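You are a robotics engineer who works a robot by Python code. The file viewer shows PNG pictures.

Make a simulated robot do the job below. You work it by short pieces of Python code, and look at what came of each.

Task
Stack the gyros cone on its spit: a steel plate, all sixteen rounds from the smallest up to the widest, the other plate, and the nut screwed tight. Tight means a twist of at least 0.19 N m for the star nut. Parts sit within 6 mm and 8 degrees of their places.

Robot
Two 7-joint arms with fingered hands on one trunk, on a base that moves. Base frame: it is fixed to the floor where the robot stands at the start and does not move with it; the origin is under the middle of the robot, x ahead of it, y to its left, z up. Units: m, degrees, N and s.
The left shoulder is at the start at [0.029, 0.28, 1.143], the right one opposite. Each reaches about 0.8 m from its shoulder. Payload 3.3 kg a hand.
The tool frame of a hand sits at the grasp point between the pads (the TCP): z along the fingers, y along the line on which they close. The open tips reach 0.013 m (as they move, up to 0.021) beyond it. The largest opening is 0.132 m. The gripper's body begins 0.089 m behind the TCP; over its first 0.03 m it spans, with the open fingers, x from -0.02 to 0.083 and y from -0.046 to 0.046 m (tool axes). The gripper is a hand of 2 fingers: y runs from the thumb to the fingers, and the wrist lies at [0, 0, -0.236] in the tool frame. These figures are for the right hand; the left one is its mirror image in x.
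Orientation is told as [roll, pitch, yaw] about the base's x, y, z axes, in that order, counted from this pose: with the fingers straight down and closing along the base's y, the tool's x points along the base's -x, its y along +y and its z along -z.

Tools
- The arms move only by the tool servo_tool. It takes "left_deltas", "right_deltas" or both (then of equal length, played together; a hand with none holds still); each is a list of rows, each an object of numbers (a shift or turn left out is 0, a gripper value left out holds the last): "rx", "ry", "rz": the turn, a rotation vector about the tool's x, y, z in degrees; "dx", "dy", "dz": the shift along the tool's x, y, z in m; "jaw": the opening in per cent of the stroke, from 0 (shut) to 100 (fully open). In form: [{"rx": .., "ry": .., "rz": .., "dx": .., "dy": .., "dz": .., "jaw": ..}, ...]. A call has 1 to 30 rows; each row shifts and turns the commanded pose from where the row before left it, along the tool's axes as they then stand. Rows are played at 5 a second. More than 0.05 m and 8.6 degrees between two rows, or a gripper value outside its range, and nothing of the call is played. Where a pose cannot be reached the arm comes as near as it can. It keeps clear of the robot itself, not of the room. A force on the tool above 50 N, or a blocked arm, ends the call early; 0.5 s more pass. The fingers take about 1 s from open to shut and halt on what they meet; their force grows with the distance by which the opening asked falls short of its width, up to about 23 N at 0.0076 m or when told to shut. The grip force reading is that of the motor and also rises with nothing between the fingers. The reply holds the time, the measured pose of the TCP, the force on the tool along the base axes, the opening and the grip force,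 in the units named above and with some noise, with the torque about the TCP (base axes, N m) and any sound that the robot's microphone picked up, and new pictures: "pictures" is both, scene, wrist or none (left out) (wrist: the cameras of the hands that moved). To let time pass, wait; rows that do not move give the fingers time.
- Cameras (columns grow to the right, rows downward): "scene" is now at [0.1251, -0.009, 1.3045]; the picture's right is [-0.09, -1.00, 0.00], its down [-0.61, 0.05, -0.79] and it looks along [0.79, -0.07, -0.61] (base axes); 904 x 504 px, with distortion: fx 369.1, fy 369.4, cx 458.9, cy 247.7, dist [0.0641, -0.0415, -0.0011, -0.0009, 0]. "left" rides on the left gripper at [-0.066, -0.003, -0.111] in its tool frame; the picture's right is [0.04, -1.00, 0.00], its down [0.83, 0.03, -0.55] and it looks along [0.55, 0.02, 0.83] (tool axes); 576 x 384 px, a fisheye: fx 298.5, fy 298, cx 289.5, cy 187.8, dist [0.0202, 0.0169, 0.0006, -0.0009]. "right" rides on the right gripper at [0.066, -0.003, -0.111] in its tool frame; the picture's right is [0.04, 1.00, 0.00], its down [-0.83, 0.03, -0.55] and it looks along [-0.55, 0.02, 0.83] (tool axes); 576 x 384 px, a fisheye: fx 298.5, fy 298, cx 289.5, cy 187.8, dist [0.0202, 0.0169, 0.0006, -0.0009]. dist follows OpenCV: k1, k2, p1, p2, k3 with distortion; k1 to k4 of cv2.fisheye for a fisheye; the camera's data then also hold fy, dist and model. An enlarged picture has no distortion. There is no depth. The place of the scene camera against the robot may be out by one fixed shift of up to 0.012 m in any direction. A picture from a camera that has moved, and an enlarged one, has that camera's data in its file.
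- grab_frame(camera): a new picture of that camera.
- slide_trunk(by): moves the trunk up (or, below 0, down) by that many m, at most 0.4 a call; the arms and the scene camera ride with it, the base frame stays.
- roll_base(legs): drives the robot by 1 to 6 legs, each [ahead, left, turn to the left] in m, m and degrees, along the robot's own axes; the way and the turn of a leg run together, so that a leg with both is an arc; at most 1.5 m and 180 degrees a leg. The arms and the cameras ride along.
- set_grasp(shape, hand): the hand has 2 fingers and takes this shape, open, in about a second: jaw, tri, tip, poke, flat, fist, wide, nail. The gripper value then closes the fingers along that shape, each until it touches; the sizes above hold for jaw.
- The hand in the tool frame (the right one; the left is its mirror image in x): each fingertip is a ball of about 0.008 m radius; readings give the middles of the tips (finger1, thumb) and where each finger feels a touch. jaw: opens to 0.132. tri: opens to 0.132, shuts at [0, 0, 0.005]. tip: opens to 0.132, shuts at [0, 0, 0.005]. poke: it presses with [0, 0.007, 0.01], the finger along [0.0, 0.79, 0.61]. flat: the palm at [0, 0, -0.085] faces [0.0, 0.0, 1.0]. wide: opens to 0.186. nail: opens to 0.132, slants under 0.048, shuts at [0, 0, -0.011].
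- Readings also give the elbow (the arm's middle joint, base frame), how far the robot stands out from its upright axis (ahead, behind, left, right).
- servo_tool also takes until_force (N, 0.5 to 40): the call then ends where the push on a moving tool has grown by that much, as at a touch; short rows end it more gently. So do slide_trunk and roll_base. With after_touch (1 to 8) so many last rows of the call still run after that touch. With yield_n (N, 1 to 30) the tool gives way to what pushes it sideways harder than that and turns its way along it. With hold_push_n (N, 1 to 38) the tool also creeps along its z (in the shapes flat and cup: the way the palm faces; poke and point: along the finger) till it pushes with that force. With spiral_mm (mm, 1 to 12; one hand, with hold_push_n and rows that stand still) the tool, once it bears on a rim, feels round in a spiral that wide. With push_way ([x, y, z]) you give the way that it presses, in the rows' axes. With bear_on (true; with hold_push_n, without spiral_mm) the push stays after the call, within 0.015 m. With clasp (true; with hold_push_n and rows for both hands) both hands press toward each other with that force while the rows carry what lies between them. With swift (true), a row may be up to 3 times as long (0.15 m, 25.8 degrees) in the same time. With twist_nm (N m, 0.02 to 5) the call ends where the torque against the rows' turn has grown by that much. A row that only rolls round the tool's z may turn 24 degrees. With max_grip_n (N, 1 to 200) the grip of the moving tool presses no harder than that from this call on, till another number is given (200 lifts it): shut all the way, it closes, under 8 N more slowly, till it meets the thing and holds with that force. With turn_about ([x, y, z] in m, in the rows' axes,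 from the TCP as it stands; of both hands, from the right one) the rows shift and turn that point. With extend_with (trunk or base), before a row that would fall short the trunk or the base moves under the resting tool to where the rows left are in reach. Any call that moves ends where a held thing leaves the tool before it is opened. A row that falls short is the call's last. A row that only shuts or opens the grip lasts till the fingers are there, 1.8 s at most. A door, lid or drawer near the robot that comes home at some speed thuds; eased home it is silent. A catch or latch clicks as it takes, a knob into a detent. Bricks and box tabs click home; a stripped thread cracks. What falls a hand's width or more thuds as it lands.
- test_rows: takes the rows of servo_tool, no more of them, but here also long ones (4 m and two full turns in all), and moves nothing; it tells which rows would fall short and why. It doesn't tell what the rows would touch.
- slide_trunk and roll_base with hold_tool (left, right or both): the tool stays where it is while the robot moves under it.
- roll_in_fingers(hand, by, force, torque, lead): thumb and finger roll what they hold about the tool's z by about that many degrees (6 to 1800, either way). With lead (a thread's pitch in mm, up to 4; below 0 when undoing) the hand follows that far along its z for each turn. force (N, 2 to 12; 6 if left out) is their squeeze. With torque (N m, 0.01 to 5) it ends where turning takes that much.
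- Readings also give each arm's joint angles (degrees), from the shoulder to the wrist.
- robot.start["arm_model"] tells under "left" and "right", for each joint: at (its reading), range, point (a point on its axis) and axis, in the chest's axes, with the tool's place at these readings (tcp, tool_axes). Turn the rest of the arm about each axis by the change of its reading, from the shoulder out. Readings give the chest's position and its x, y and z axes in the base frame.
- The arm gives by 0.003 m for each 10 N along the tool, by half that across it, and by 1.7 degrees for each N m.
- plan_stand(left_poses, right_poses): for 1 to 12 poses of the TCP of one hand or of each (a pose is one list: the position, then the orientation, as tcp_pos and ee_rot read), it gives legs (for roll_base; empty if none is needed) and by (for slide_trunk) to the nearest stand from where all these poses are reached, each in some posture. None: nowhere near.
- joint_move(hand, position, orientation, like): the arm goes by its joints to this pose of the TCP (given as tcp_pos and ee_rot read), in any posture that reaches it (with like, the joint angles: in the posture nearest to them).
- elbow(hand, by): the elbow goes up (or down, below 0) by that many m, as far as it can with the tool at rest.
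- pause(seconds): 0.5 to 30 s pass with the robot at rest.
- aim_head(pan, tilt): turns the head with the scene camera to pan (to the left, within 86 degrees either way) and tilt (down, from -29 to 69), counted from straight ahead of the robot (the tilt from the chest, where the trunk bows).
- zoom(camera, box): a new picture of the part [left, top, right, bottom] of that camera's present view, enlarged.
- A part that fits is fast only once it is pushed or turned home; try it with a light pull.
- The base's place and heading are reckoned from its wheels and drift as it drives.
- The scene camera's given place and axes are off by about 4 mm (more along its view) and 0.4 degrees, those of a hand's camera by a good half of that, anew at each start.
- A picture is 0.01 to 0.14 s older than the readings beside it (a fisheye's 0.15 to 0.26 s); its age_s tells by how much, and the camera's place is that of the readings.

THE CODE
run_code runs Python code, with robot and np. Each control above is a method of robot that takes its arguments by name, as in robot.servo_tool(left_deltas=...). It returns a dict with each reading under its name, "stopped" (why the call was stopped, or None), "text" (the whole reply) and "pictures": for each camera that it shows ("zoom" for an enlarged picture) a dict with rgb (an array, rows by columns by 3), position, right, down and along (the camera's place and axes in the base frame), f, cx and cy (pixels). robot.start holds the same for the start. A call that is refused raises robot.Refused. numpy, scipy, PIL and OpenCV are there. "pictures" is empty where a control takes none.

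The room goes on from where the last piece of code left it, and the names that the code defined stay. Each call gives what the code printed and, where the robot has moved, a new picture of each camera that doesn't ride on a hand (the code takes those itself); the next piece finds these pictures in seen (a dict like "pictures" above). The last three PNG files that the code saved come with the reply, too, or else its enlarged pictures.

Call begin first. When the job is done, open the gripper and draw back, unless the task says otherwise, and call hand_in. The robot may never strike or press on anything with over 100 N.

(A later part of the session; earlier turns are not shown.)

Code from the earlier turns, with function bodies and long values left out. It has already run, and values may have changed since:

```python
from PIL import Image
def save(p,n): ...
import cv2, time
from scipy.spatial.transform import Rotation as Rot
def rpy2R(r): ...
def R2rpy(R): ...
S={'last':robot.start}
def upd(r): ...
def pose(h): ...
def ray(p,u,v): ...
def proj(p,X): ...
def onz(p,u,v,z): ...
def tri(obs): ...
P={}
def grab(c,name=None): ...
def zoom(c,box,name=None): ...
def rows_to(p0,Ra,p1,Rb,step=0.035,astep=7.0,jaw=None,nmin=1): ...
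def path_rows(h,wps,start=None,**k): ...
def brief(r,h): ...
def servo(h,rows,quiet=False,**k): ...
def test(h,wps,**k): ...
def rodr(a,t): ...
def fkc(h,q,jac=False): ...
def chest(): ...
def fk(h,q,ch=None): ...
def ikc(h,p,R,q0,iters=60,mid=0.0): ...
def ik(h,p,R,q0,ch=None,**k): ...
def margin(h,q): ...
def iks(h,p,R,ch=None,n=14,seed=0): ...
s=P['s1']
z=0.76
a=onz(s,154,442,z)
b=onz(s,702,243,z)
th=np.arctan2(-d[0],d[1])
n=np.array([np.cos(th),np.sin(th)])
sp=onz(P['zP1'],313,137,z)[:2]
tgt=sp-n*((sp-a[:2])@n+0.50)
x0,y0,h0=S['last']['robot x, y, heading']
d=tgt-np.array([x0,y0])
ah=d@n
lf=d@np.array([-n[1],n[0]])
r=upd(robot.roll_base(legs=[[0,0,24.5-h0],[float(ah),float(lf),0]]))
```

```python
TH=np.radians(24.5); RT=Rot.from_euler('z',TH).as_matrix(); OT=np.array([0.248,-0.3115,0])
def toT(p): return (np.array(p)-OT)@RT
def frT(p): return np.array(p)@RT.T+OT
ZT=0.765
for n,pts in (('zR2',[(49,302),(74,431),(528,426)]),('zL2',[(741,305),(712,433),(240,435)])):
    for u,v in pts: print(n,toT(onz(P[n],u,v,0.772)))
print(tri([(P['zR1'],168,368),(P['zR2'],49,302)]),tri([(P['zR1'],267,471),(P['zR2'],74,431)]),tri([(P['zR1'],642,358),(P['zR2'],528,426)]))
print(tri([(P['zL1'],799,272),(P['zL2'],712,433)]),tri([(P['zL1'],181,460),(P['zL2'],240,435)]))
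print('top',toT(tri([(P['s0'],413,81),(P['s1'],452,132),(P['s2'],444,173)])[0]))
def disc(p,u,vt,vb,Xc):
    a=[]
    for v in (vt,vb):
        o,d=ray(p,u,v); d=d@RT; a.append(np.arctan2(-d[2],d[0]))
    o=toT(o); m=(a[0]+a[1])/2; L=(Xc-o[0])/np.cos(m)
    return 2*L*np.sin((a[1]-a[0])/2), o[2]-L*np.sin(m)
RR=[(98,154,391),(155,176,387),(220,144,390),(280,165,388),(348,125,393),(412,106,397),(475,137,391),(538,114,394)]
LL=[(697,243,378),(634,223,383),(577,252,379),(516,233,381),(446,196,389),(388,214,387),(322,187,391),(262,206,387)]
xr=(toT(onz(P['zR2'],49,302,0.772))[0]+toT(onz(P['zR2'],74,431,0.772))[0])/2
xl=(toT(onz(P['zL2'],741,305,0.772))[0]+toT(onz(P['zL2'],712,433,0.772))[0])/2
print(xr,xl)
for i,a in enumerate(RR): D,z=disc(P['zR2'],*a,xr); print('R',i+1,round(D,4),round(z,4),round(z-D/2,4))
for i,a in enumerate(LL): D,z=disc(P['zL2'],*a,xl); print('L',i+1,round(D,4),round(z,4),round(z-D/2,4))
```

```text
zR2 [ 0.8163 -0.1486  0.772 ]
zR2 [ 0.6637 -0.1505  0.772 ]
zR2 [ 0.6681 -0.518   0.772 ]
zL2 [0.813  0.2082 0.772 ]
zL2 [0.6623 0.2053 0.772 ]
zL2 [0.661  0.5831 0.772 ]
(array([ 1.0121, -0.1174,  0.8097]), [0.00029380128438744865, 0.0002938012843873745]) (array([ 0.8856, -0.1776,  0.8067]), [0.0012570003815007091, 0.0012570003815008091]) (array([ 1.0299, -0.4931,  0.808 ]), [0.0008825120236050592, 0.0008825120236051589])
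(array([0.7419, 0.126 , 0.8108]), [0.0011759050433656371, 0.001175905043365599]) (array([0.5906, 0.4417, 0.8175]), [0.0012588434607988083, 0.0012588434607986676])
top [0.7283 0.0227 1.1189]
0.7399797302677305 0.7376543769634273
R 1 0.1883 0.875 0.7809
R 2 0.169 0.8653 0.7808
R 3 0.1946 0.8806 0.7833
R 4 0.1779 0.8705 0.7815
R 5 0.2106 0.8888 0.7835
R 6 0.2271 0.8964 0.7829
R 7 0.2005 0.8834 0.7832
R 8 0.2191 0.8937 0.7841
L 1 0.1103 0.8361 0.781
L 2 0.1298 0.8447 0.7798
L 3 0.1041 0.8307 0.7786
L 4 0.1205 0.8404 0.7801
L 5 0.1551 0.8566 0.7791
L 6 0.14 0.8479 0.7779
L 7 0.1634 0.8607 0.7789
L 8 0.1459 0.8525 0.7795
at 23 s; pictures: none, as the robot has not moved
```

```python
def RTool(zdir,ydir):
    z=np.array(zdir,float);z/=np.linalg.norm(z);y=np.array(ydir,float);y-=z*(y@z);y/=np.linalg.norm(y)
    return RT@np.stack([np.cross(y,z),y,z],1)
SG={'left':1,'right':-1}
def Rpick(h,phi):
    f=np.radians(phi); return RTool([np.cos(f),0,-np.sin(f)],[0,-SG[h],0])
def Rplace(h,yaw,pitch=0):
    a=np.radians(yaw);f=np.radians(pitch); return RTool([np.cos(a)*np.cos(f),-SG[h]*np.sin(a)*np.cos(f),-np.sin(f)],[0,0,1])
print(R2rpy(Rpick('right',30)),R2rpy(Rpick('left',30)))
c,C=chest()
for adv,dz in ((0.14,0),(0.14,-0.06),(0.10,-0.06)):
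  ch=(c+RT@np.array([adv,0.02,dz]),C)
  print('adv',adv,dz)
  for h in ('right',):
    q0=S['last'][h+'_joint angles']
    for nm,p,R in [('pick in',[0.68,-0.17,0.92],Rpick(h,35)),('pick out',[0.68,-0.49,0.92],Rpick(h,35)),('up in',[0.68,-0.17,1.15],Rpick(h,20)),('up out',[0.68,-0.49,1.15],Rpick(h,20)),('hi',[0.72,0,1.19],Rplace(h,35)),('mid',[0.72,0,1.0],Rplace(h,35)),('lo',[0.72,0,0.89],Rplace(h,35)),('lo back',[0.65,-0.05,0.89],Rplace(h,35))]:
        q,e,a=ik(h,frT(p),R,q0,ch,mid=0.3); print('  ',nm,q.round(0),round(e,4),round(a,1),toT(fk(h,q,ch)[2][3]).round(2))
```

```text
[  0.  -60.   24.5] [   0.    60.  -155.5]
adv 0.14 0
   pick in [ 36.  29. -63. 100.  12. -66. -35.] 0.0 0.0 [ 0.32 -0.38  1.06]
   pick out [ 14.  51.  -8.  83. -31. -22. -32.] 0.0 0.0 [ 0.23 -0.49  1.09]
   up in [ 118.   19. -118.  120.  -74.  -56.  103.] 0.0 0.0 [ 0.41 -0.34  1.38]
   up out [ 19.  77.  -7. 106. -32. -21.  -2.] 0.0 0.0 [ 0.2  -0.55  1.21]
   hi [ 46.  17. -44. 101.  -8. -34.  45.] 0.0 0.0 [ 0.37 -0.33  1.08]
   mid [ 28.  10. -45.  77.   4.  -3.  26.] 0.0 0.0 [ 0.31 -0.3   1.02]
   lo [ 29.  -1. -40.  43.   1.  24.  18.] 0.0 0.0 [ 0.31 -0.24  1.02]
   lo back [ 11.  11. -33.  72.  -3.  16.  14.] 0.0 0.0 [ 0.23 -0.3   0.98]
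adv 0.14 -0.06
   pick in [ 51.  32. -61. 107. -36. -72.  11.] 0.0 0.0 [ 0.36 -0.4   1.05]
   pick out [ 19.  61. -13.  90. -37. -23. -18.] 0.0 0.0 [ 0.23 -0.51  1.07]
   up in [-64. 145.  80. 122. -71. -49.  79.] 0.0137 4.2 [ 0.39 -0.41  1.31]
   up out [-12. 104.  11. 107. -18. -14.  20.] 0.0 0.0 [ 0.2  -0.54  1.27]
   hi [-64. 145.  59. 110.   9. -32. 109.] 0.0468 4.9 [ 0.39 -0.41  1.3 ]
   mid [ 32.  13. -45.  88.   2. -14.  30.] 0.0 0.0 [ 0.32 -0.31  0.97]
   lo [ 27.   6. -44.  65.   4.   7.  23.] 0.0 0.0 [ 0.3  -0.28  0.95]
   lo back [ 10.  15. -34.  88.  -2.   3.  18.] 0.0 0.0 [ 0.23 -0.32  0.93]
adv 0.1 -0.06
   pick in [ 51.  29. -59.  97. -27. -67.  -1.] 0.0 0.0 [ 0.33 -0.38  1.05]
   pick out [ 32.  55. -20.  79. -38. -23. -24.] 0.0 0.0 [ 0.23 -0.5   1.07]
   up in [ 116.   26. -104.  109.  -69.  -48.   78.] 0.0 0.0 [ 0.36 -0.37  1.32]
   up out [-28. 115.  16.  98.  -9. -11.  26.] 0.0 0.0 [ 0.2  -0.52  1.31]
   hi [-64. 145.  59. 104.   8. -25. 110.] 0.0664 5.3 [ 0.35 -0.41  1.3 ]
   mid [ 39.  11. -46.  76.   0.  -9.  33.] 0.0 0.0 [ 0.31 -0.3   0.99]
   lo [ 36.   2. -43.  49.   2.  14.  25.] 0.0 0.0 [ 0.3  -0.25  0.98]
   lo back [ 18.  13. -35.  78.  -3.   6.  20.] 0.0 0.0 [ 0.22 -0.31  0.94]
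at 23 s; pictures: none, as the robot has not moved
```

```python
r=upd(robot.roll_base(legs=[[0.14,0.02,0]])); print(r['text'])
r=upd(robot.aim_head(pan=0,tilt=45)); P['s3']=r['pictures']['scene']
grab('left','l3');grab('right','r3')
print(toT(pose('left')[0]),toT(pose('right')[0]))
```

```text
time: 24.8
left_tcp_pos: [0.5614, 0.3439, 1.0693]
left_ee_rot: [0.4, 60.0, -155.2]
left_ft_force: [0.0, 0.0, -0.7]
left_ft_torque: [0.03, -0.03, 0.01]
left_gripper_width: 0.1319
left_grip_force: 0.1
left_shape: jaw
left_fingertips: [[0.0, 0.0741, 0.0052], [0.0005, -0.0747, 0.0048]]
left_joint angles: [-23.2, 60.9, 39.0, 134.8, -56.1, -32.7, 7.1]
left_elbow: [0.1314, 0.2504, 1.1396]
right_tcp_pos: [0.9356, -0.4745, 1.0695]
right_ee_rot: [-0.1, -59.8, 24.6]
right_ft_force: [-0.4, -0.6, -0.4]
right_ft_torque: [-0.02, 0.0, 0.03]
right_gripper_width: 0.1319
right_grip_force: 0.0
right_shape: jaw
right_fingertips: [[0.0002, 0.0741, 0.005], [0.0, -0.0744, 0.0053]]
right_joint angles: [-23.2, 60.9, 38.5, 134.6, -55.6, -32.8, 6.5]
right_elbow: [0.5864, -0.7353, 1.1405]
trunk travel left (down, up): [-0.546, 0.215]
robot x, y, heading: [0.3657, -0.2387, 24.7]
stands out: [0.438, 0.295, 0.615, 0.615]
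chest position: [0.3692, -0.2387, 1.2637]
chest axes: [[0.91, 0.4143, -0.0124], [-0.4144, 0.9101, 0.0], [0.0113, 0.0052, 0.9999]]
head pan, tilt: [-0.1, 38.0]
[0.5572 0.4664 1.069 ] [ 0.5584 -0.4336  1.0693]
at 26 s; pictures: scene, l3.png, r3.png
```

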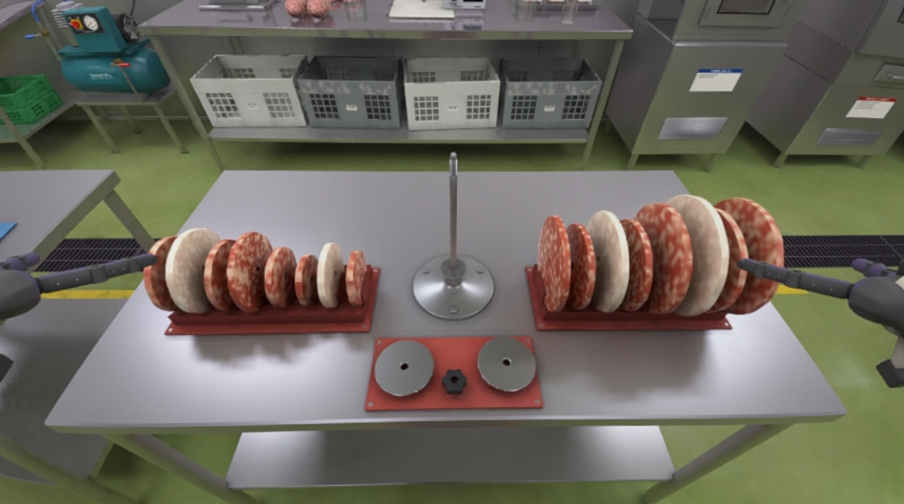

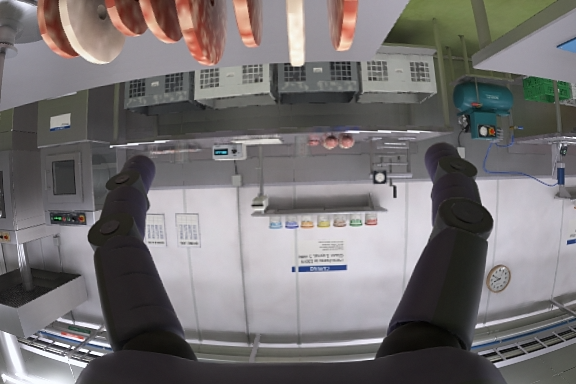

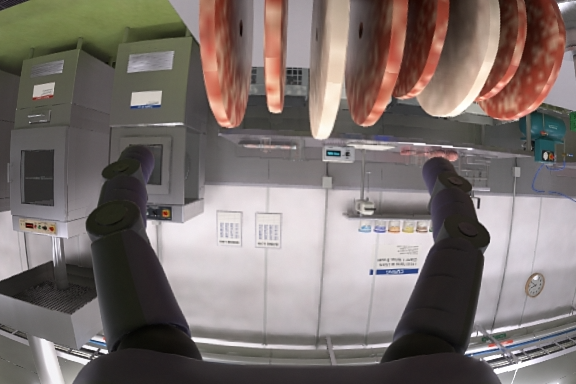

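```python
def poseT(h):
    p,R=pose(h); return toT(p),RT.T@R
def go(h,wps,jaw=None,step=0.035,astep=7.0,quiet=False,**k):
    w=[(None if p is None else frT(p),R) for p,R in wps]
    rows=path_rows(h,w,step=step,astep=astep,jaw=jaw)
    return servo(h,rows,quiet=quiet,**k)
def testT(h,wps):
    return test(h,[(None if p is None else frT(p),R) for p,R in wps])
def brief(r,h):
    R=RT.T@rpy2R(r[h+'_ee_rot'])
    print(h,'t',r['time'],'T',toT(r[h+'_tcp_pos']),'z',R[:,2].round(3),'y',R[:,1].round(3),'F',(np.array(r[h+'_ft_force'])@RT).round(1),'M',(np.array(r[h+'_ft_torque'])@RT).round(2),'w',r[h+'_gripper_width'],'g',r[h+'_grip_force'],'stop:',r['stopped'])
zoom('scene',[400,140,510,330],'zS3'); zoom('scene',[360,325,550,420],'zP3');zoom('scene',[515,185,795,340],'zR3');zoom('scene',[135,200,395,345],'zL3')
w=[([0.57,-0.10,1.13],Rplace('right',35))]
print(testT('right',w))
go('right',w,jaw=12); print(S['last']['right_joint angles'],S['last']['right_fingertips'])
grab('right','r4'); zoom('scene',[440,120,800,340],'zh')
```

```text
every row is in reach
right fingertips at the last pose, as now bent (base frame): [[0.809, -0.163, 1.204], [0.809, -0.163, 1.056]]
right t 29.6 T [ 0.5698 -0.1002  1.1298] z [ 0.822  0.569 -0.002] y [0.    0.002 1.   ] F [-0.3 -0.1 -0.5] M [ 0.02  0.   -0.01] w 0.0154 g 0.0 stop: None
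[0.5, 21.2, -11.7, 138.4, -24.8, -32.9, 36.3] [[0.0003, 0.0157, 0.0052], [0.0001, -0.0159, 0.0046]]
at 30 s; pictures: scene, zL3.png, r4.png, zh.png
```

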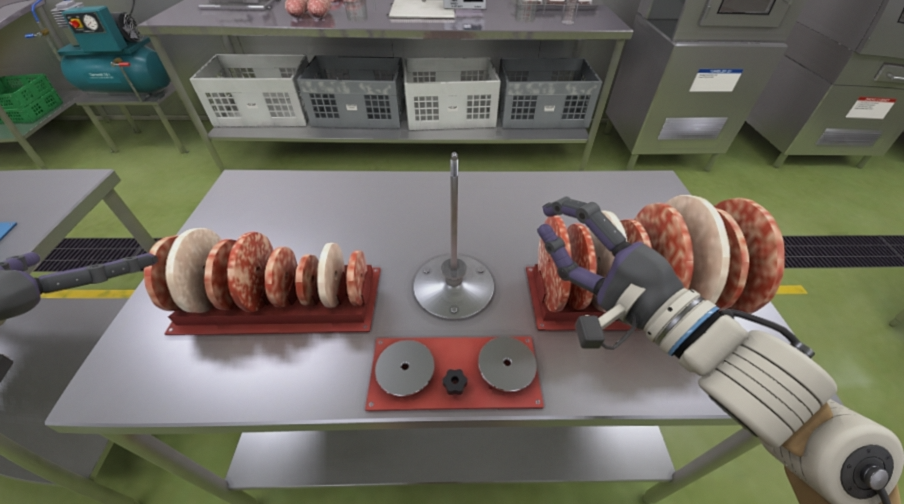

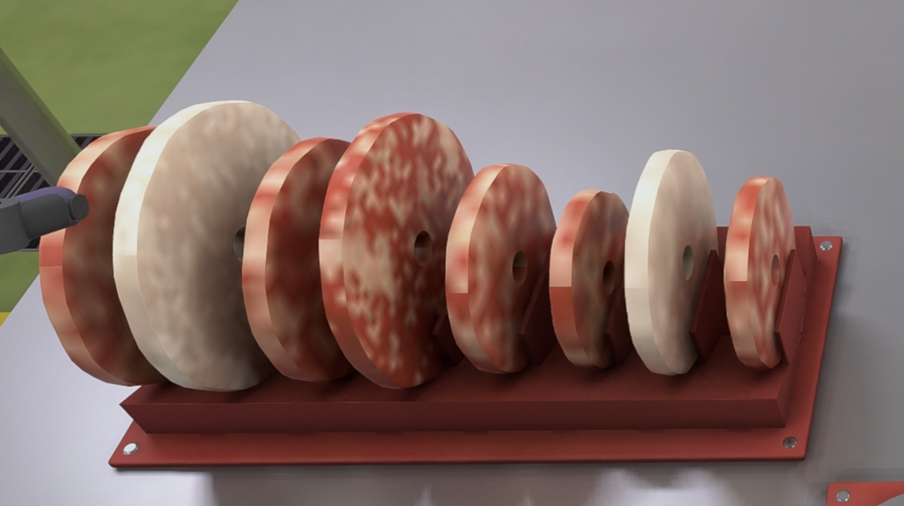

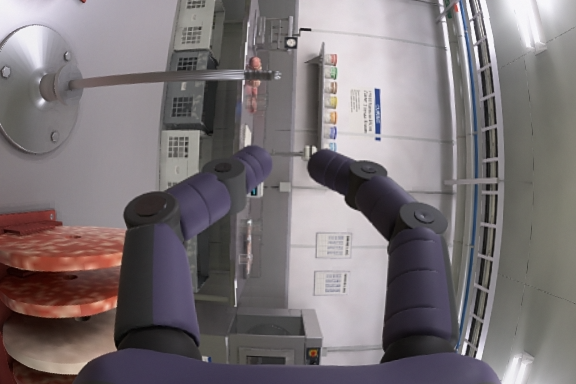

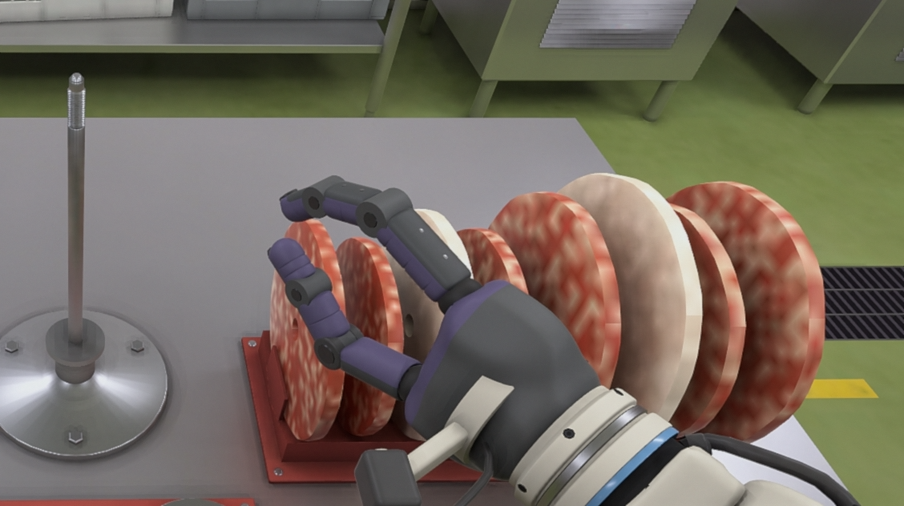

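```python
def toolpt(p,h,u,v,x=0.0):
    o,d=ray(p,u,v); t,R=pose(h); o=R.T@(o-t); d=R.T@d
    return o+d*(x-o[0])/d[0]
p=P['r4']
for nm,u,v,x in [('j2',425,216,0.011),('j3',369,168,0.009),('t j2',149,208,0.011),('t j3',228,168,0.009),('tip',323,165,0),('ttip',256,163,0),('outer j2',448,220,0.011),('outer j3',388,170,0.009)]:
    print(nm,toolpt(p,'right',u,v,x))
ims=[]
for sh in ('tip','nail','wide','tri'):
    upd(robot.set_grasp(shape=sh,hand='right'))
    r=servo('right',[{'jaw':14}]*2,quiet=True); print(sh,r['right_gripper_width'],r['right_fingertips'])
    im=grab('right')['rgb'].copy(); cv2.putText(im,sh,(10,30),0,1,(255,255,0),2); ims.append(im)
upd(robot.set_grasp(shape='jaw',hand='right')); r=servo('right',[{'jaw':14}]*2)
Image.fromarray(np.vstack([np.hstack(ims[:2]),np.hstack(ims[2:])])).save('shapes.png')
save(P['zS3'],'zS3.png');save(P['zP3'],'zP3.png')
```

```text
j2 [ 0.011   0.0435 -0.042 ]
j3 [ 0.009   0.0323 -0.0088]
t j2 [ 0.011  -0.044  -0.0423]
t j3 [ 0.009  -0.0235 -0.0129]
tip [0.     0.016  0.0083]
ttip [ 0.     -0.0148  0.0079]
outer j2 [ 0.011   0.0514 -0.044 ]
outer j3 [ 0.009   0.0402 -0.0097]
tip 0.0182 [[-0.0006, 0.0155, 0.0055], [-0.0004, -0.018, 0.0057]]
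nail 0.0184 [[-0.0006, 0.0157, -0.0122], [-0.0003, -0.0177, -0.012]]
wide 0.0224 [[-0.0003, 0.0114, 0.0011], [-0.0011, -0.0168, 0.0027]]
tri 0.0191 [[0.0003, 0.0157, 0.0054], [0.0006, -0.018, 0.0036]]
right t 48.9 T [ 0.5698 -0.1     1.1297] z [ 0.822  0.569 -0.002] y [0.    0.002 1.   ] F [ 0.  -0.7  0.4] M [-0.01 -0.05 -0.03] w 0.0189 g 0.1 stop: None
at 49 s; pictures: scene, shapes.png, zS3.png, zP3.png
```

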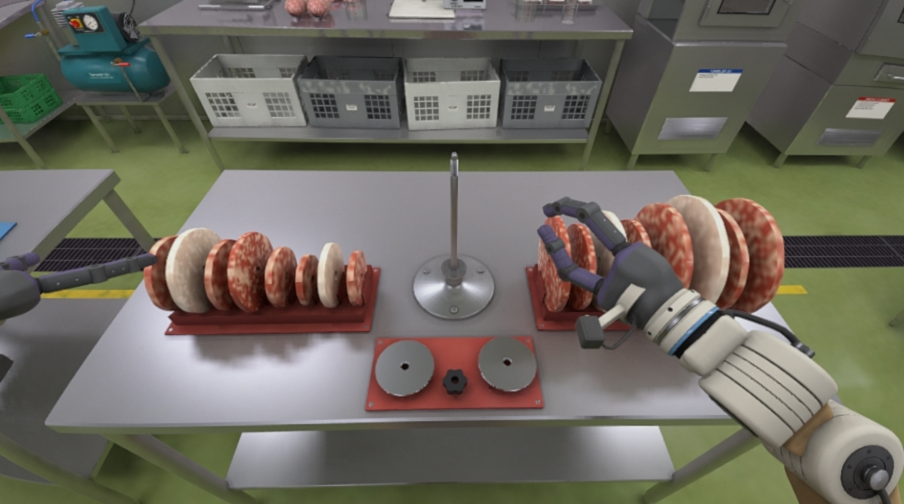

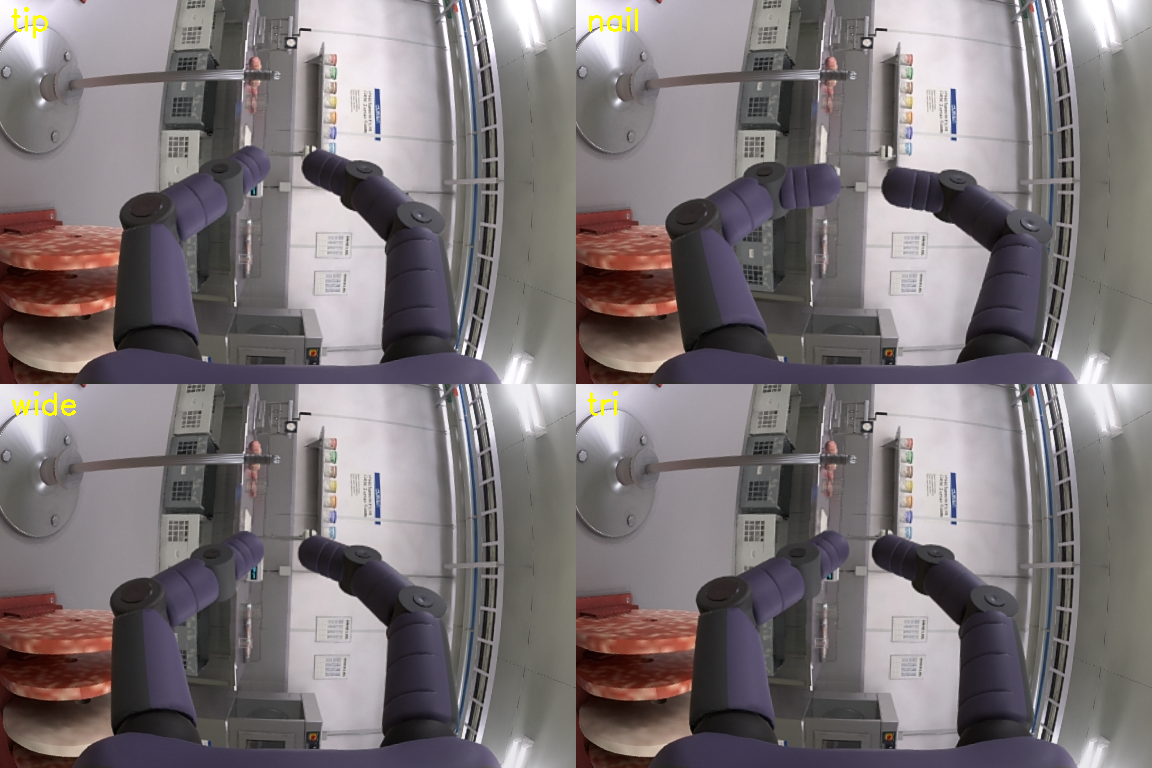

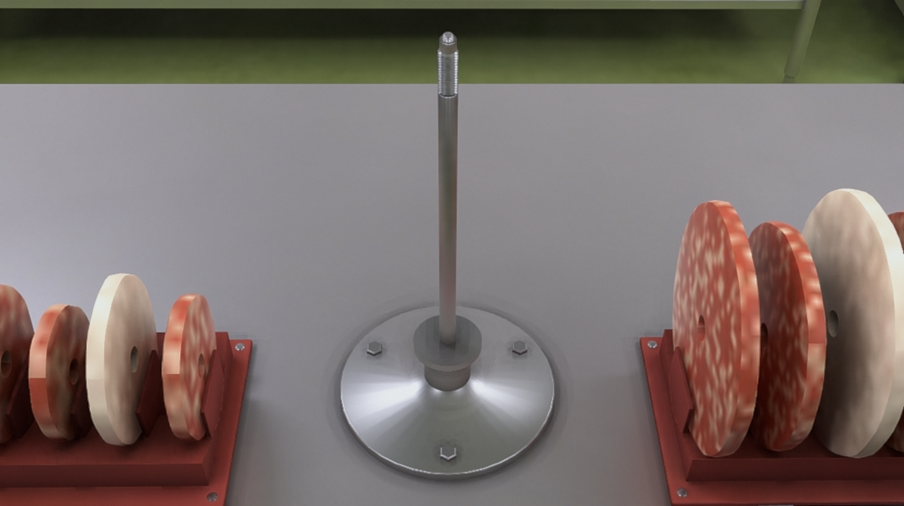

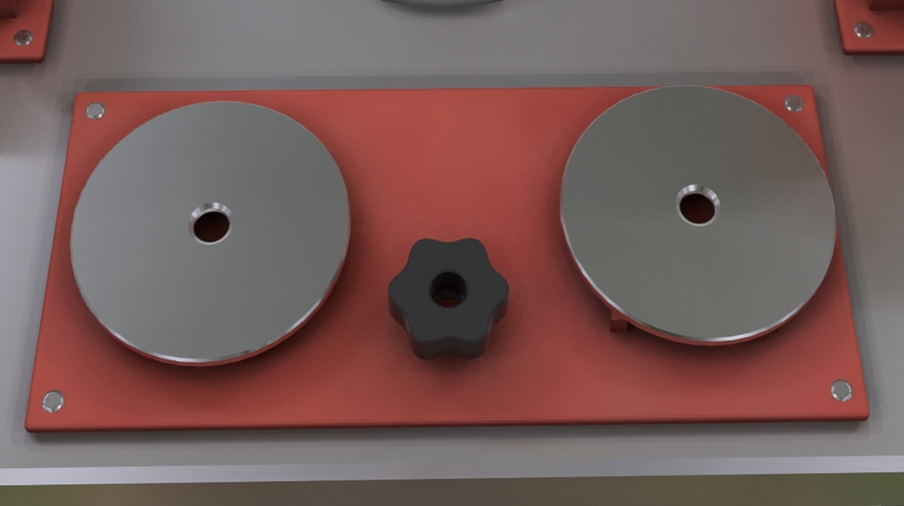

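```python
zoom('right',[200,35,320,115],'rA_tip'); zoom('right',[0,10,210,150],'rA_base')
w=[([0.66,-0.14,1.15],Rplace('right',65))]
print(testT('right',w)); go('right',w); print(S['last']['right_joint angles'])
p=grab('right','r5')
X=tri([(P['rA_tip'],600,253),(P['zS3'],448,33)])[0]; print(toT(X))
u,v=proj(p,X)[0]; print(u,v)
zoom('right',[u-80,v-40,u+40,v+40],'rB_tip')
save(P['rA_tip'],'rA_tip.png')
```

```text
every row is in reach
right fingertips at the last pose, as now bent (base frame): [[0.905, -0.161, 1.168], [0.905, -0.162, 1.133]]
right t 50.4 T [ 0.6585 -0.1383  1.1494] z [0.415 0.91  0.007] y [-0.004 -0.006  1.   ] F [-0.   0.9  0.3] M [-0.01 -0.03  0.01] w 0.0195 g 0.2 stop: None
[39.3, 38.0, -17.8, 89.5, -51.8, 21.5, 48.3]
[0.6843 0.0147 1.1571]
298.0826679894593 40.0760265919439
at 50 s; pictures: scene, r5.png, rB_tip.png, rA_tip.png
```

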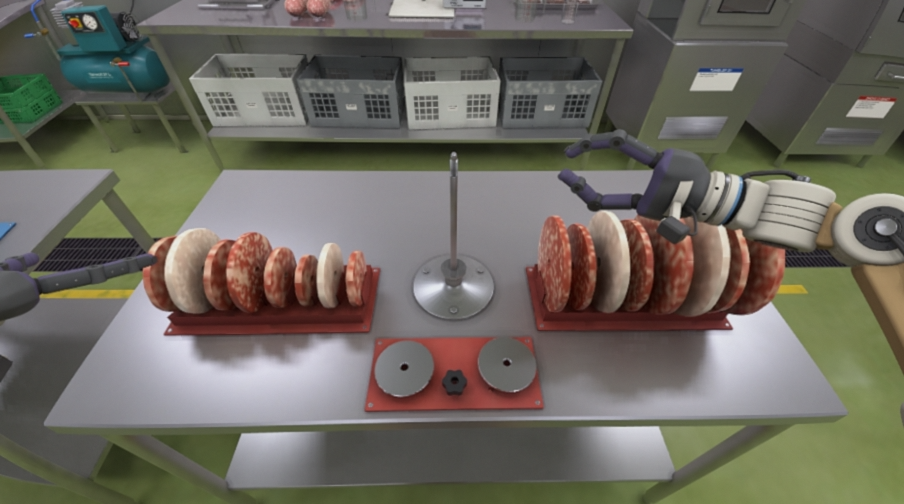

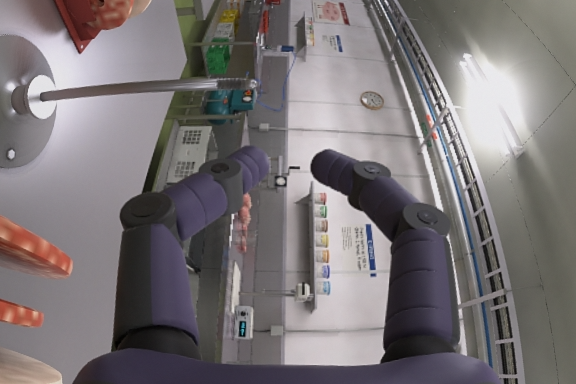

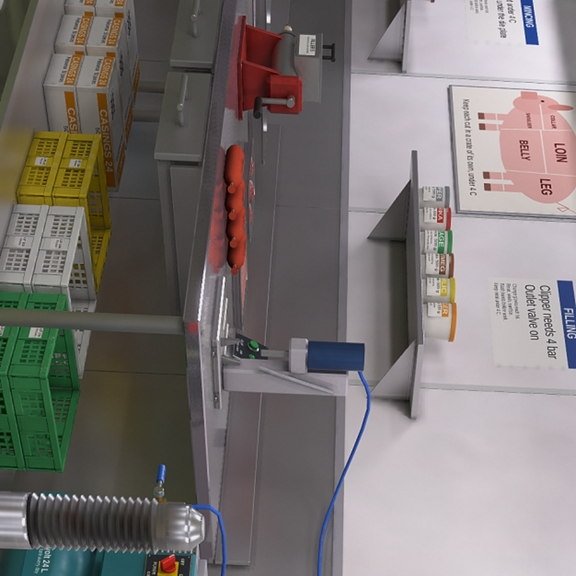

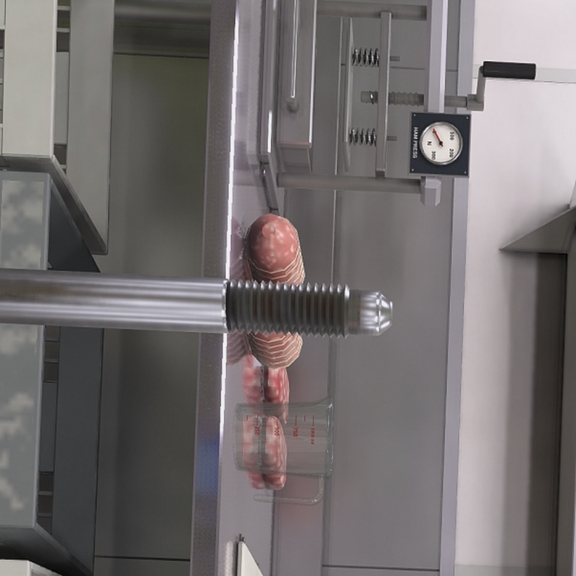

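```python
for nm,a,b in [('tip',(392,312),(205,527)),('thr top',(349,310),(153,525)),('thr bot',(227,306),(28,519))]:
    X,e=tri([(P['rA_tip'],*a),(P['rB_tip'],*b)]); print(nm,toT(X),e,proj(P['zS3'],X))
X,e=tri([(P['rA_tip'],392,312),(P['rB_tip'],205,527),(P['zS3'],448,34)]);print(toT(X),e)
o=np.array(P['rA_tip']['position']); print('dia',53/P['rA_tip']['f']*((X-o)@P['rA_tip']['along']))
X,e=tri([(P['r4'],73,84),(P['r5'],45,96)]);print('collar',toT(X),e,proj(P['zS3'],X))
X,e=tri([(P['r4'],73,84),(P['r5'],45,96),(P['zS3'],447,341)]);print('collar',toT(X),e)
X,e=tri([(P['r4'],56,135),(P['r5'],11,154),(P['zS3'],519,347)]);print('bolt',toT(X),e)
zoom('right',[0,20,150,170],'rB_base'); save(P['rA_base'],'rA_base.png')
```

```text
tip [0.7331 0.0125 1.121 ] [2.149951973856389e-05, 2.1499519738848742e-05] [[467.6232  33.3841]]
thr top [0.7328 0.0122 1.1104] [0.0007507043507803174, 0.0007507043507799955] [[467.9701  50.2251]]
thr bot [0.7323 0.0117 1.083 ] [0.0004337954370038629, 0.00043379543700369593] [[468.6554  91.7123]]
[0.7398 0.0199 1.1194] [0.004550607040527271, 0.0008955380381520325, 0.004313769381050553]
dia 0.012436155742365331
collar [0.7328 0.0128 0.8672] [0.0006488121770275554, 0.0006488121770277033] [[465.8295 337.4626]]
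collar [0.7441 0.0235 0.8529] [0.005770912089891543, 0.0024612123123828288, 0.0038813322006557424]
bolt [ 0.7832 -0.0355  0.7988] [0.0051746946893703434, 0.003900688533303826, 0.003965196123582627]
at 50 s; pictures: rB_base.png, rA_base.png
```

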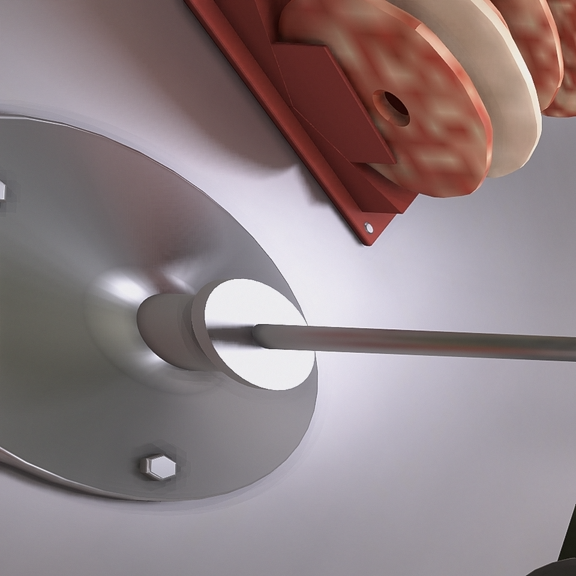

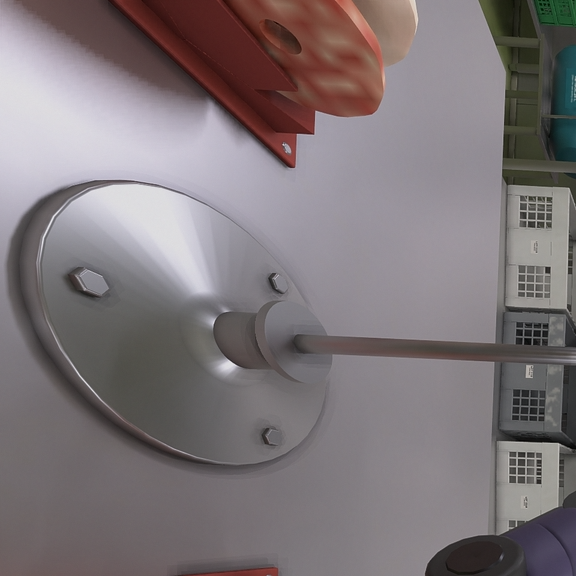

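```python
def inside(p,u,v,m=15):
    H,W=p['rgb'].shape[:2]; return m<u<W-m and m<v<H-m
def screw_det(z,X):
    im=np.asarray(z['rgb']).astype(float); r,g,b=im[...,0],im[...,1],im[...,2]
    m=((r-g)<0.25*r+2).astype(np.uint8)
    m=cv2.morphologyEx(m,cv2.MORPH_OPEN,np.ones((3,3),np.uint8))
    n,lab,st,cen=cv2.connectedComponentsWithStats(m)
    dist=np.linalg.norm(X-z['position']); d=(X-z['position'])@z['along']; a0=np.pi*(0.0035*z['f']/d)**2
    u,v=proj(z,X)[0]; best=None; H,W=m.shape
    for i in range(1,n):
        x,y,w,h,a=st[i]
        if x==0 or y==0 or x+w>=W or y+h>=H or not 0.25*a0<a<2.5*a0: continue
        e=np.hypot(cen[i][0]-u,cen[i][1]-v)*d/z['f']
        if e<0.025 and (best is None or e<best[0]): best=(e,cen[i])
    return None if best is None else best[1]
off=np.array([-0.004,-0.010,0])
LM={}
for nm,pn,u,v in [('b_fl','zP3',53,401),('b_fr','zP3',841,390),('b_bl','zP3',95,111),('b_br','zP3',794,104),('l_f','zP3',23,38),('r_f','zP3',863,30),('l_b','zS3',239,347),('r_b','zS3',652,344),('l_o','zL3',131,448)]:
    LM[nm]=frT(toT(onz(P[pn],u,v,0.807))+off); print(nm,toT(LM[nm]))
LM['r_o']=frT([toT(LM['r_f'])[0]+0.004,toT(LM['r_f'])[1]-0.348,0.807])
OBS=[]
def collect(cam,tag):
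    p=grab(cam); P[tag]=p; got=[]
    for nm,X in LM.items():
        if (X-p['position'])@p['along']<0.05: continue
        u,v=proj(p,X)[0]
        if not inside(p,u,v,22): continue
        if cam!='scene' and v>350: continue
        s=int(np.clip(0.035*p['f']/np.linalg.norm(X-p['position']),25,60))
        H,W=p['rgb'].shape[:2]
        z=zoom(cam,[max(0,u-s),max(0,v-s),min(W,u+s),min(H,v+s)])
        c=screw_det(z,X)
        if c is not None:
            zz={k:w for k,w in z.items() if k!='rgb'}; OBS.append((cam,tag,nm,zz,c[0],c[1])); got.append(nm)
    print(cam,tag,got); return p
collect('scene','cs1')
for i,w in enumerate([[([0.56,-0.10,1.12],Rplace('right',45,20)),([0.52,-0.04,1.00],Rplace('right',45,50))],[([0.53,-0.04,1.0],Rpick('right',70))],[([0.56,-0.18,1.05],Rpick('right',70))]]):
    t=testT('right',w); print(t)
    if 'every row' in t:
        go('right',w); robot.pause(seconds=0.5); print(S['last']['right_joint angles']); save(collect('right','cr%d'%i),'cr%d.png'%i)
```

```text
b_fl [0.4857 0.1482 0.807 ]
b_fr [ 0.4891 -0.1214  0.807 ]
b_bl [0.5972 0.1504 0.807 ]
b_br [ 0.5998 -0.1198  0.807 ]
l_f [0.63  0.184 0.807]
r_f [ 0.6332 -0.1518  0.807 ]
l_b [0.7726 0.1873 0.807 ]
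r_b [ 0.7754 -0.1497  0.807 ]
l_o [0.6273 0.5406 0.807 ]
scene cs1 ['b_fl', 'b_fr', 'b_bl', 'b_br', 'l_f', 'r_f', 'l_b', 'r_b', 'l_o', 'r_o']
every row is in reach
right fingertips at the last pose, as now bent (base frame): [[0.744, -0.118, 1.009], [0.735, -0.144, 0.986]]
right t 52.9 T [ 0.5219 -0.0414  1.0011] z [ 0.455  0.446 -0.771] y [0.546 0.544 0.637] F [0.  0.3 0.2] M [-0.04 -0.    0.01] w 0.0195 g 0.1 stop: None
[74.0, 27.1, -73.3, 128.2, -79.1, -37.3, 134.4]
right cr0 ['b_fr', 'l_b', 'r_b']
every row is in reach
right fingertips at the last pose, as now bent (base frame): [[0.74, -0.113, 0.996], [0.754, -0.145, 0.996]]
right t 55.6 T [ 0.5273 -0.0406  0.9994] z [ 0.34   0.003 -0.94 ] y [-0.004  1.     0.002] F [ 0.5 -0.1 -0.2] M [-0.01 -0.    0.02] w 0.0195 g 0.0 stop: None
[111.6, -1.4, -108.4, 106.4, -71.6, -4.2, 106.8]
right cr1 ['b_bl', 'b_br', 'l_f', 'r_f', 'l_b']
every row is in reach
right fingertips at the last pose, as now bent (base frame): [[0.827, -0.226, 1.046], [0.841, -0.258, 1.046]]
right t 57.4 T [ 0.5606 -0.18    1.051 ] z [ 0.34  -0.001 -0.94 ] y [0.002 1.    0.   ] F [ 0.1 -0.   0.2] M [ 0.02 -0.01  0.03] w 0.0195 g 0.1 stop: None
[119.7, 26.0, -110.1, 116.5, -72.0, 0.3, 89.2]
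right cr2 ['b_bl', 'b_br', 'l_f', 'r_f', 'l_b', 'r_b', 'r_o']
at 58 s; pictures: scene, cr0.png, cr1.png, cr2.png
```

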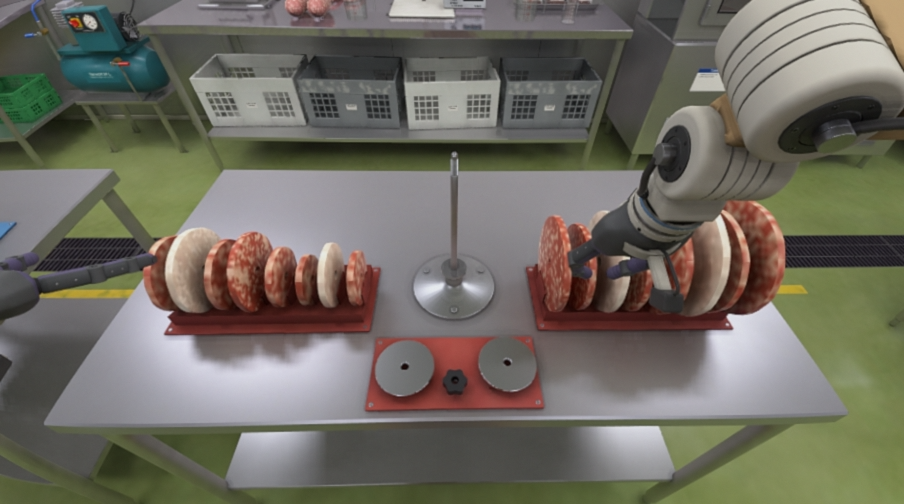

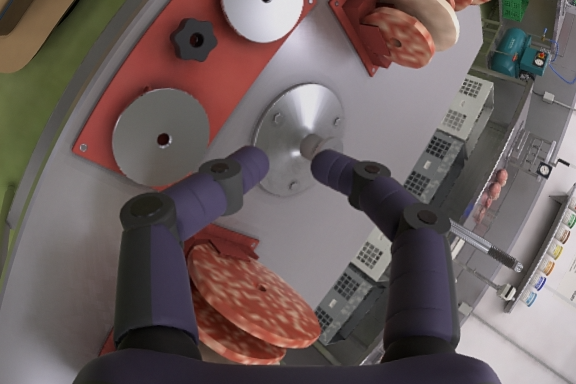

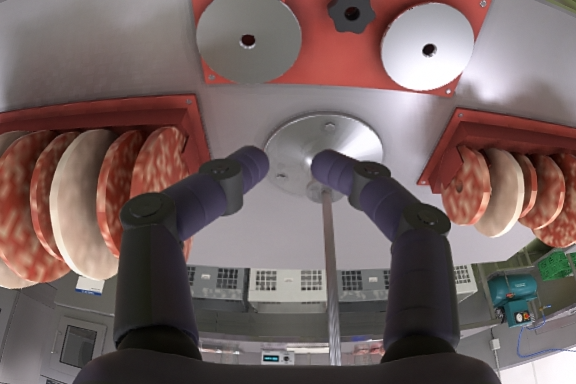

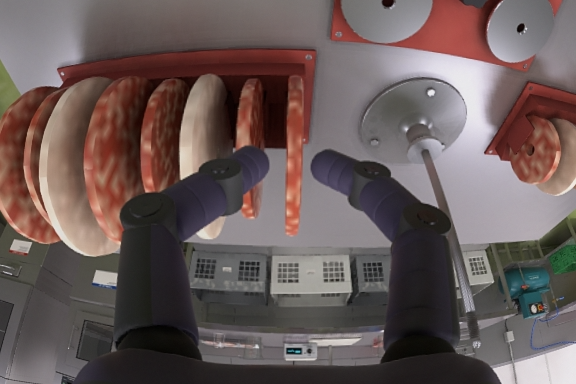

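```python
def settle(t=0.5): return upd(robot.pause(seconds=t))
def tgo(h,w,**k):
    t=testT(h,w)
    if 'every row' not in t: print('NOT OK',t); return None
    r=go(h,w,**k); return r
if tgo('right',[([0.47,-0.02,1.0],Rpick('right',72))]): settle(); collect('right','cr3'); zoom('right',[160,0,520,200],'zr3b')
tgo('right',[([0.52,-0.25,1.08],Rpick('right',50)),([0.53,-0.43,1.10],Rpick('right',30))]); print(S['last']['right_joint angles'])
TIPS=[]
SP=frT([0.733,0.0125,1.121])
def tipview(cam,tag):
    p=grab(cam); u,v=proj(p,SP-[0,0,0.015])[0]; s=45
    z=zoom(cam,[u-s,v-s,u+s,v+s]); P[tag]=z; return z
for i,w in enumerate([[([0.57,0.125,1.13],Rplace('left',35))],[([0.66,0.165,1.15],Rplace('left',65))]]):
    if tgo('left',w,jaw=14): settle(); print(S['last']['left_joint angles']); collect('left','cla%d'%i); save(tipview('left','lt%d'%i),'lt%d.png'%i)
```

```text
right t 59.7 T [ 0.4699 -0.0208  1.0007] z [ 0.312  0.001 -0.95 ] y [0.003 1.    0.002] F [-0.8  0.2 -0.5] M [-0.03  0.   -0.02] w 0.0195 g 0.2 stop: None
right cr3 ['b_fl', 'b_fr', 'b_bl', 'b_br', 'l_f', 'r_f']
NOT OK right hand would fall short: row 1, 2 (row 1: joint 4 at its end (1 is at the shoulder); short by 0.079 m and 7.0 degrees; another posture of the arm reaches the last pose; with extend_with the robot looks for a place from which the rows are in reach)
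right fingertips at the last pose, as now bent (base frame): [[0.906, -0.465, 1.096], [0.921, -0.496, 1.096]]
[115.6, -7.6, -106.5, 114.5, -71.2, -1.2, 121.1]
left t 63.3 T [0.5725 0.1225 1.1306] z [ 0.821 -0.571  0.002] y [-0.002 -0.     1.   ] F [-0.7  0.4 -0.2] M [-0.01  0.    0.  ] w 0.0189 g 0.2 stop: None
[1.8, 19.2, -13.7, 137.6, -24.0, -34.4, 34.2]
left cla0 ['l_b']
left t 65.9 T [0.6598 0.1639 1.1518] z [ 0.418 -0.909  0.002] y [-0.001  0.002  1.   ] F [0.3 0.4 0.1] M [0.   0.   0.04] w 0.0189 g 0.1 stop: None
[39.3, 36.8, -17.9, 90.8, -51.5, 19.1, 48.8]
left cla1 ['r_b']
at 66 s; pictures: scene, zr3b.png, lt0.png, lt1.png
```

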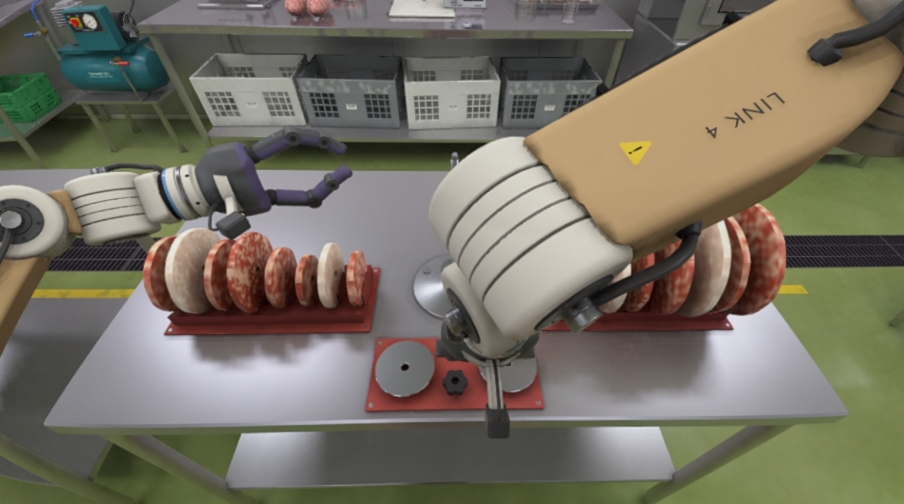

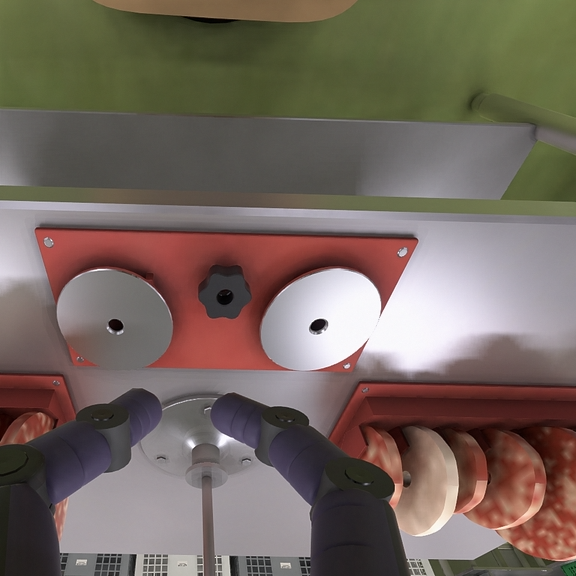

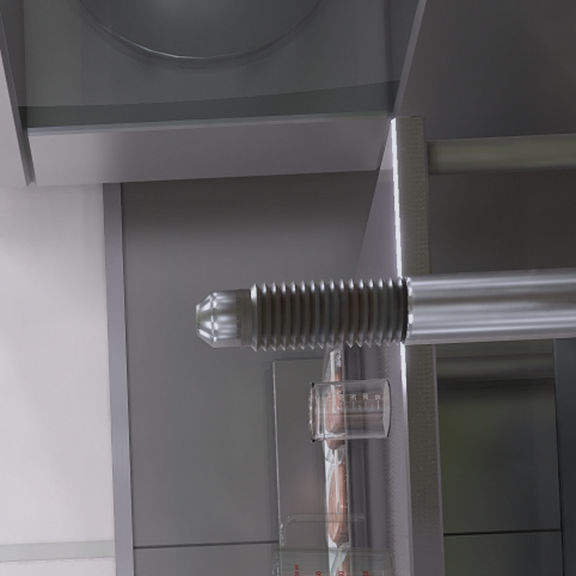

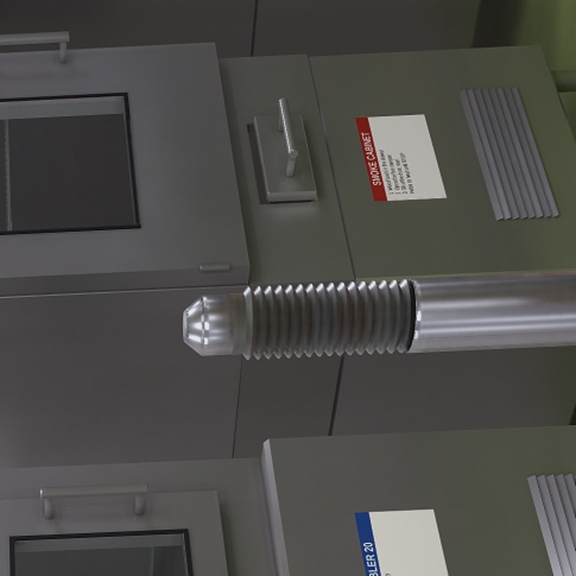

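```python
def tgo(h,w,**k):
    t=testT(h,w)
    if 'every row' not in t: raise RuntimeError(t)
    r=go(h,w,**k)
    if r['stopped'] and not k.get('until_force') : raise RuntimeError('stopped: '+str(r['stopped']))
    return r
for w in ([([0.56,-0.18,1.06],Rpick('right',70)),([0.60,-0.40,1.12],Rpick('right',45))],[([0.56,-0.18,1.06],Rpick('right',70)),([0.60,-0.40,1.12],Rpick('right',45)),([0.64,-0.42,1.12],Rpick('right',20))]):
    print(testT('right',w))
tgo('right',[([0.56,-0.18,1.06],Rpick('right',70)),([0.60,-0.40,1.12],Rpick('right',45))]); print(S['last']['right_joint angles'])
settle(); collect('right','cr4'); save(P['cr4'],'cr4.png')
```

```text
every row is in reach
right fingertips at the last pose, as now bent (base frame): [[0.956, -0.409, 1.115], [0.97, -0.441, 1.115]]
every row is in reach
right fingertips at the last pose, as now bent (base frame): [[1.002, -0.41, 1.117], [1.016, -0.442, 1.117]]
right t 70.3 T [ 0.5985 -0.4011  1.1213] z [ 0.707 -0.003 -0.707] y [ 0.003  1.    -0.001] F [-0.   0.1  0.4] M [-0.01  0.    0.  ] w 0.0195 g 0.2 stop: None
[132.8, 76.2, -116.6, 125.1, -65.6, -17.1, 45.4]
right cr4 []
at 71 s; pictures: scene, cr4.png
```

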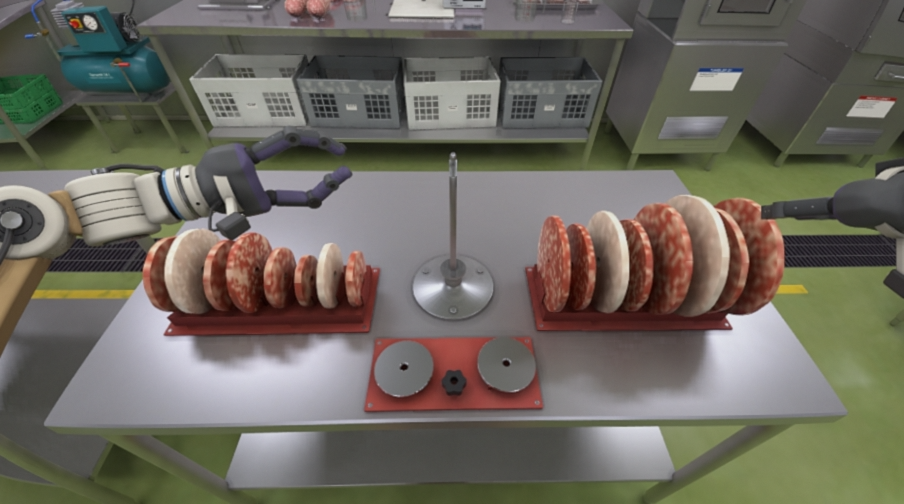

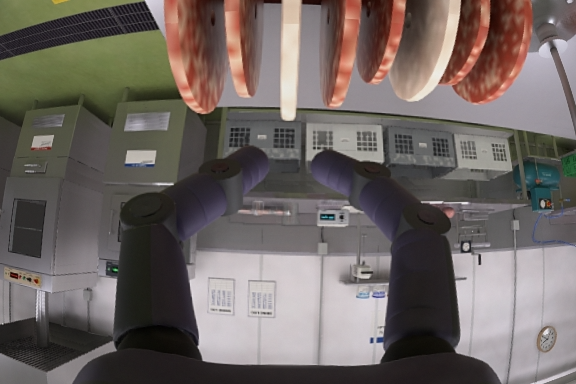

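```python
r=upd(robot.elbow(hand='right',by=-0.25)); print(r['right_joint angles'],toT(r['right_elbow']),r['stopped'])
tgo('left',[([0.56,0.125,1.12],Rplace('left',45,20)),([0.52,0.065,1.00],Rplace('left',45,50))]); settle(); collect('left','cl0'); print(S['last']['left_joint angles'])
for i,w in enumerate([[([0.53,0.065,1.0],Rpick('left',70))],[([0.47,0.045,1.0],Rpick('left',72))],[([0.56,0.22,1.03],Rpick('left',70))],[([0.58,0.40,1.03],Rpick('left',62))]]):
    tgo('left',w); settle(); print(S['last']['left_joint angles']); save(collect('left','cl%d'%(i+1)),'cl%d.png'%(i+1))
    if i==1: zoom('left',[100,0,460,200],'zl2b')
```

```text
[86.6, 75.4, -59.0, 123.9, -81.8, -18.8, 43.9] [ 0.257  -0.5362  1.2666] None
left t 75.6 T [0.5187 0.0627 0.9992] z [ 0.455 -0.456 -0.765] y [ 0.546 -0.536  0.644] F [-0.5  1.   0. ] M [-0.    0.01 -0.02] w 0.019 g 0.0 stop: None
left cl0 ['b_fl', 'l_b', 'r_b']
[75.9, 25.3, -75.0, 128.2, -78.6, -37.5, 137.1]
left t 78.5 T [0.5308 0.0689 1.    ] z [ 0.34   0.007 -0.94 ] y [ 0.002 -1.    -0.007] F [ 0.6 -0.2 -0.7] M [0.   0.   0.01] w 0.019 g 0.1 stop: None
[114.8, -3.2, -109.6, 105.1, -70.1, -1.2, 107.4]
left cl1 ['b_bl', 'b_br', 'l_f', 'r_f', 'r_b']
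left t 80.0 T [0.4694 0.0455 1.0007] z [ 0.312  0.    -0.95 ] y [ 0. -1.  0.] F [ 0.3 -0.8  0.2] M [ 0.   -0.01 -0.04] w 0.019 g 0.0 stop: None
[116.6, -9.6, -107.1, 112.8, -70.1, -0.1, 121.4]
left cl2 ['b_fl', 'b_fr', 'b_bl', 'l_f', 'r_f']
left t 82.2 T [0.5604 0.2207 1.0309] z [ 0.335 -0.005 -0.942] y [-0.006 -1.     0.003] F [-0.8 -0.4 -0.3] M [-0.    0.01  0.  ] w 0.019 g 0.1 stop: None
[121.2, 26.0, -117.6, 118.1, -65.2, -1.9, 89.1]
left cl3 ['b_bl', 'l_f', 'r_f', 'l_b', 'r_b', 'l_o']
left t 84.3 T [0.5809 0.4006 1.0312] z [ 0.468  0.005 -0.884] y [ 0.002 -1.    -0.005] F [ 0.5 -0.4  0.5] M [ 0.03 -0.01  0.04] w 0.019 g 0.0 stop: None
[124.2, 61.9, -123.6, 119.1, -63.4, -11.5, 53.8]
left cl4 ['b_bl', 'l_f']
at 85 s; pictures: scene, zl2b.png, cl3.png, cl4.png
```

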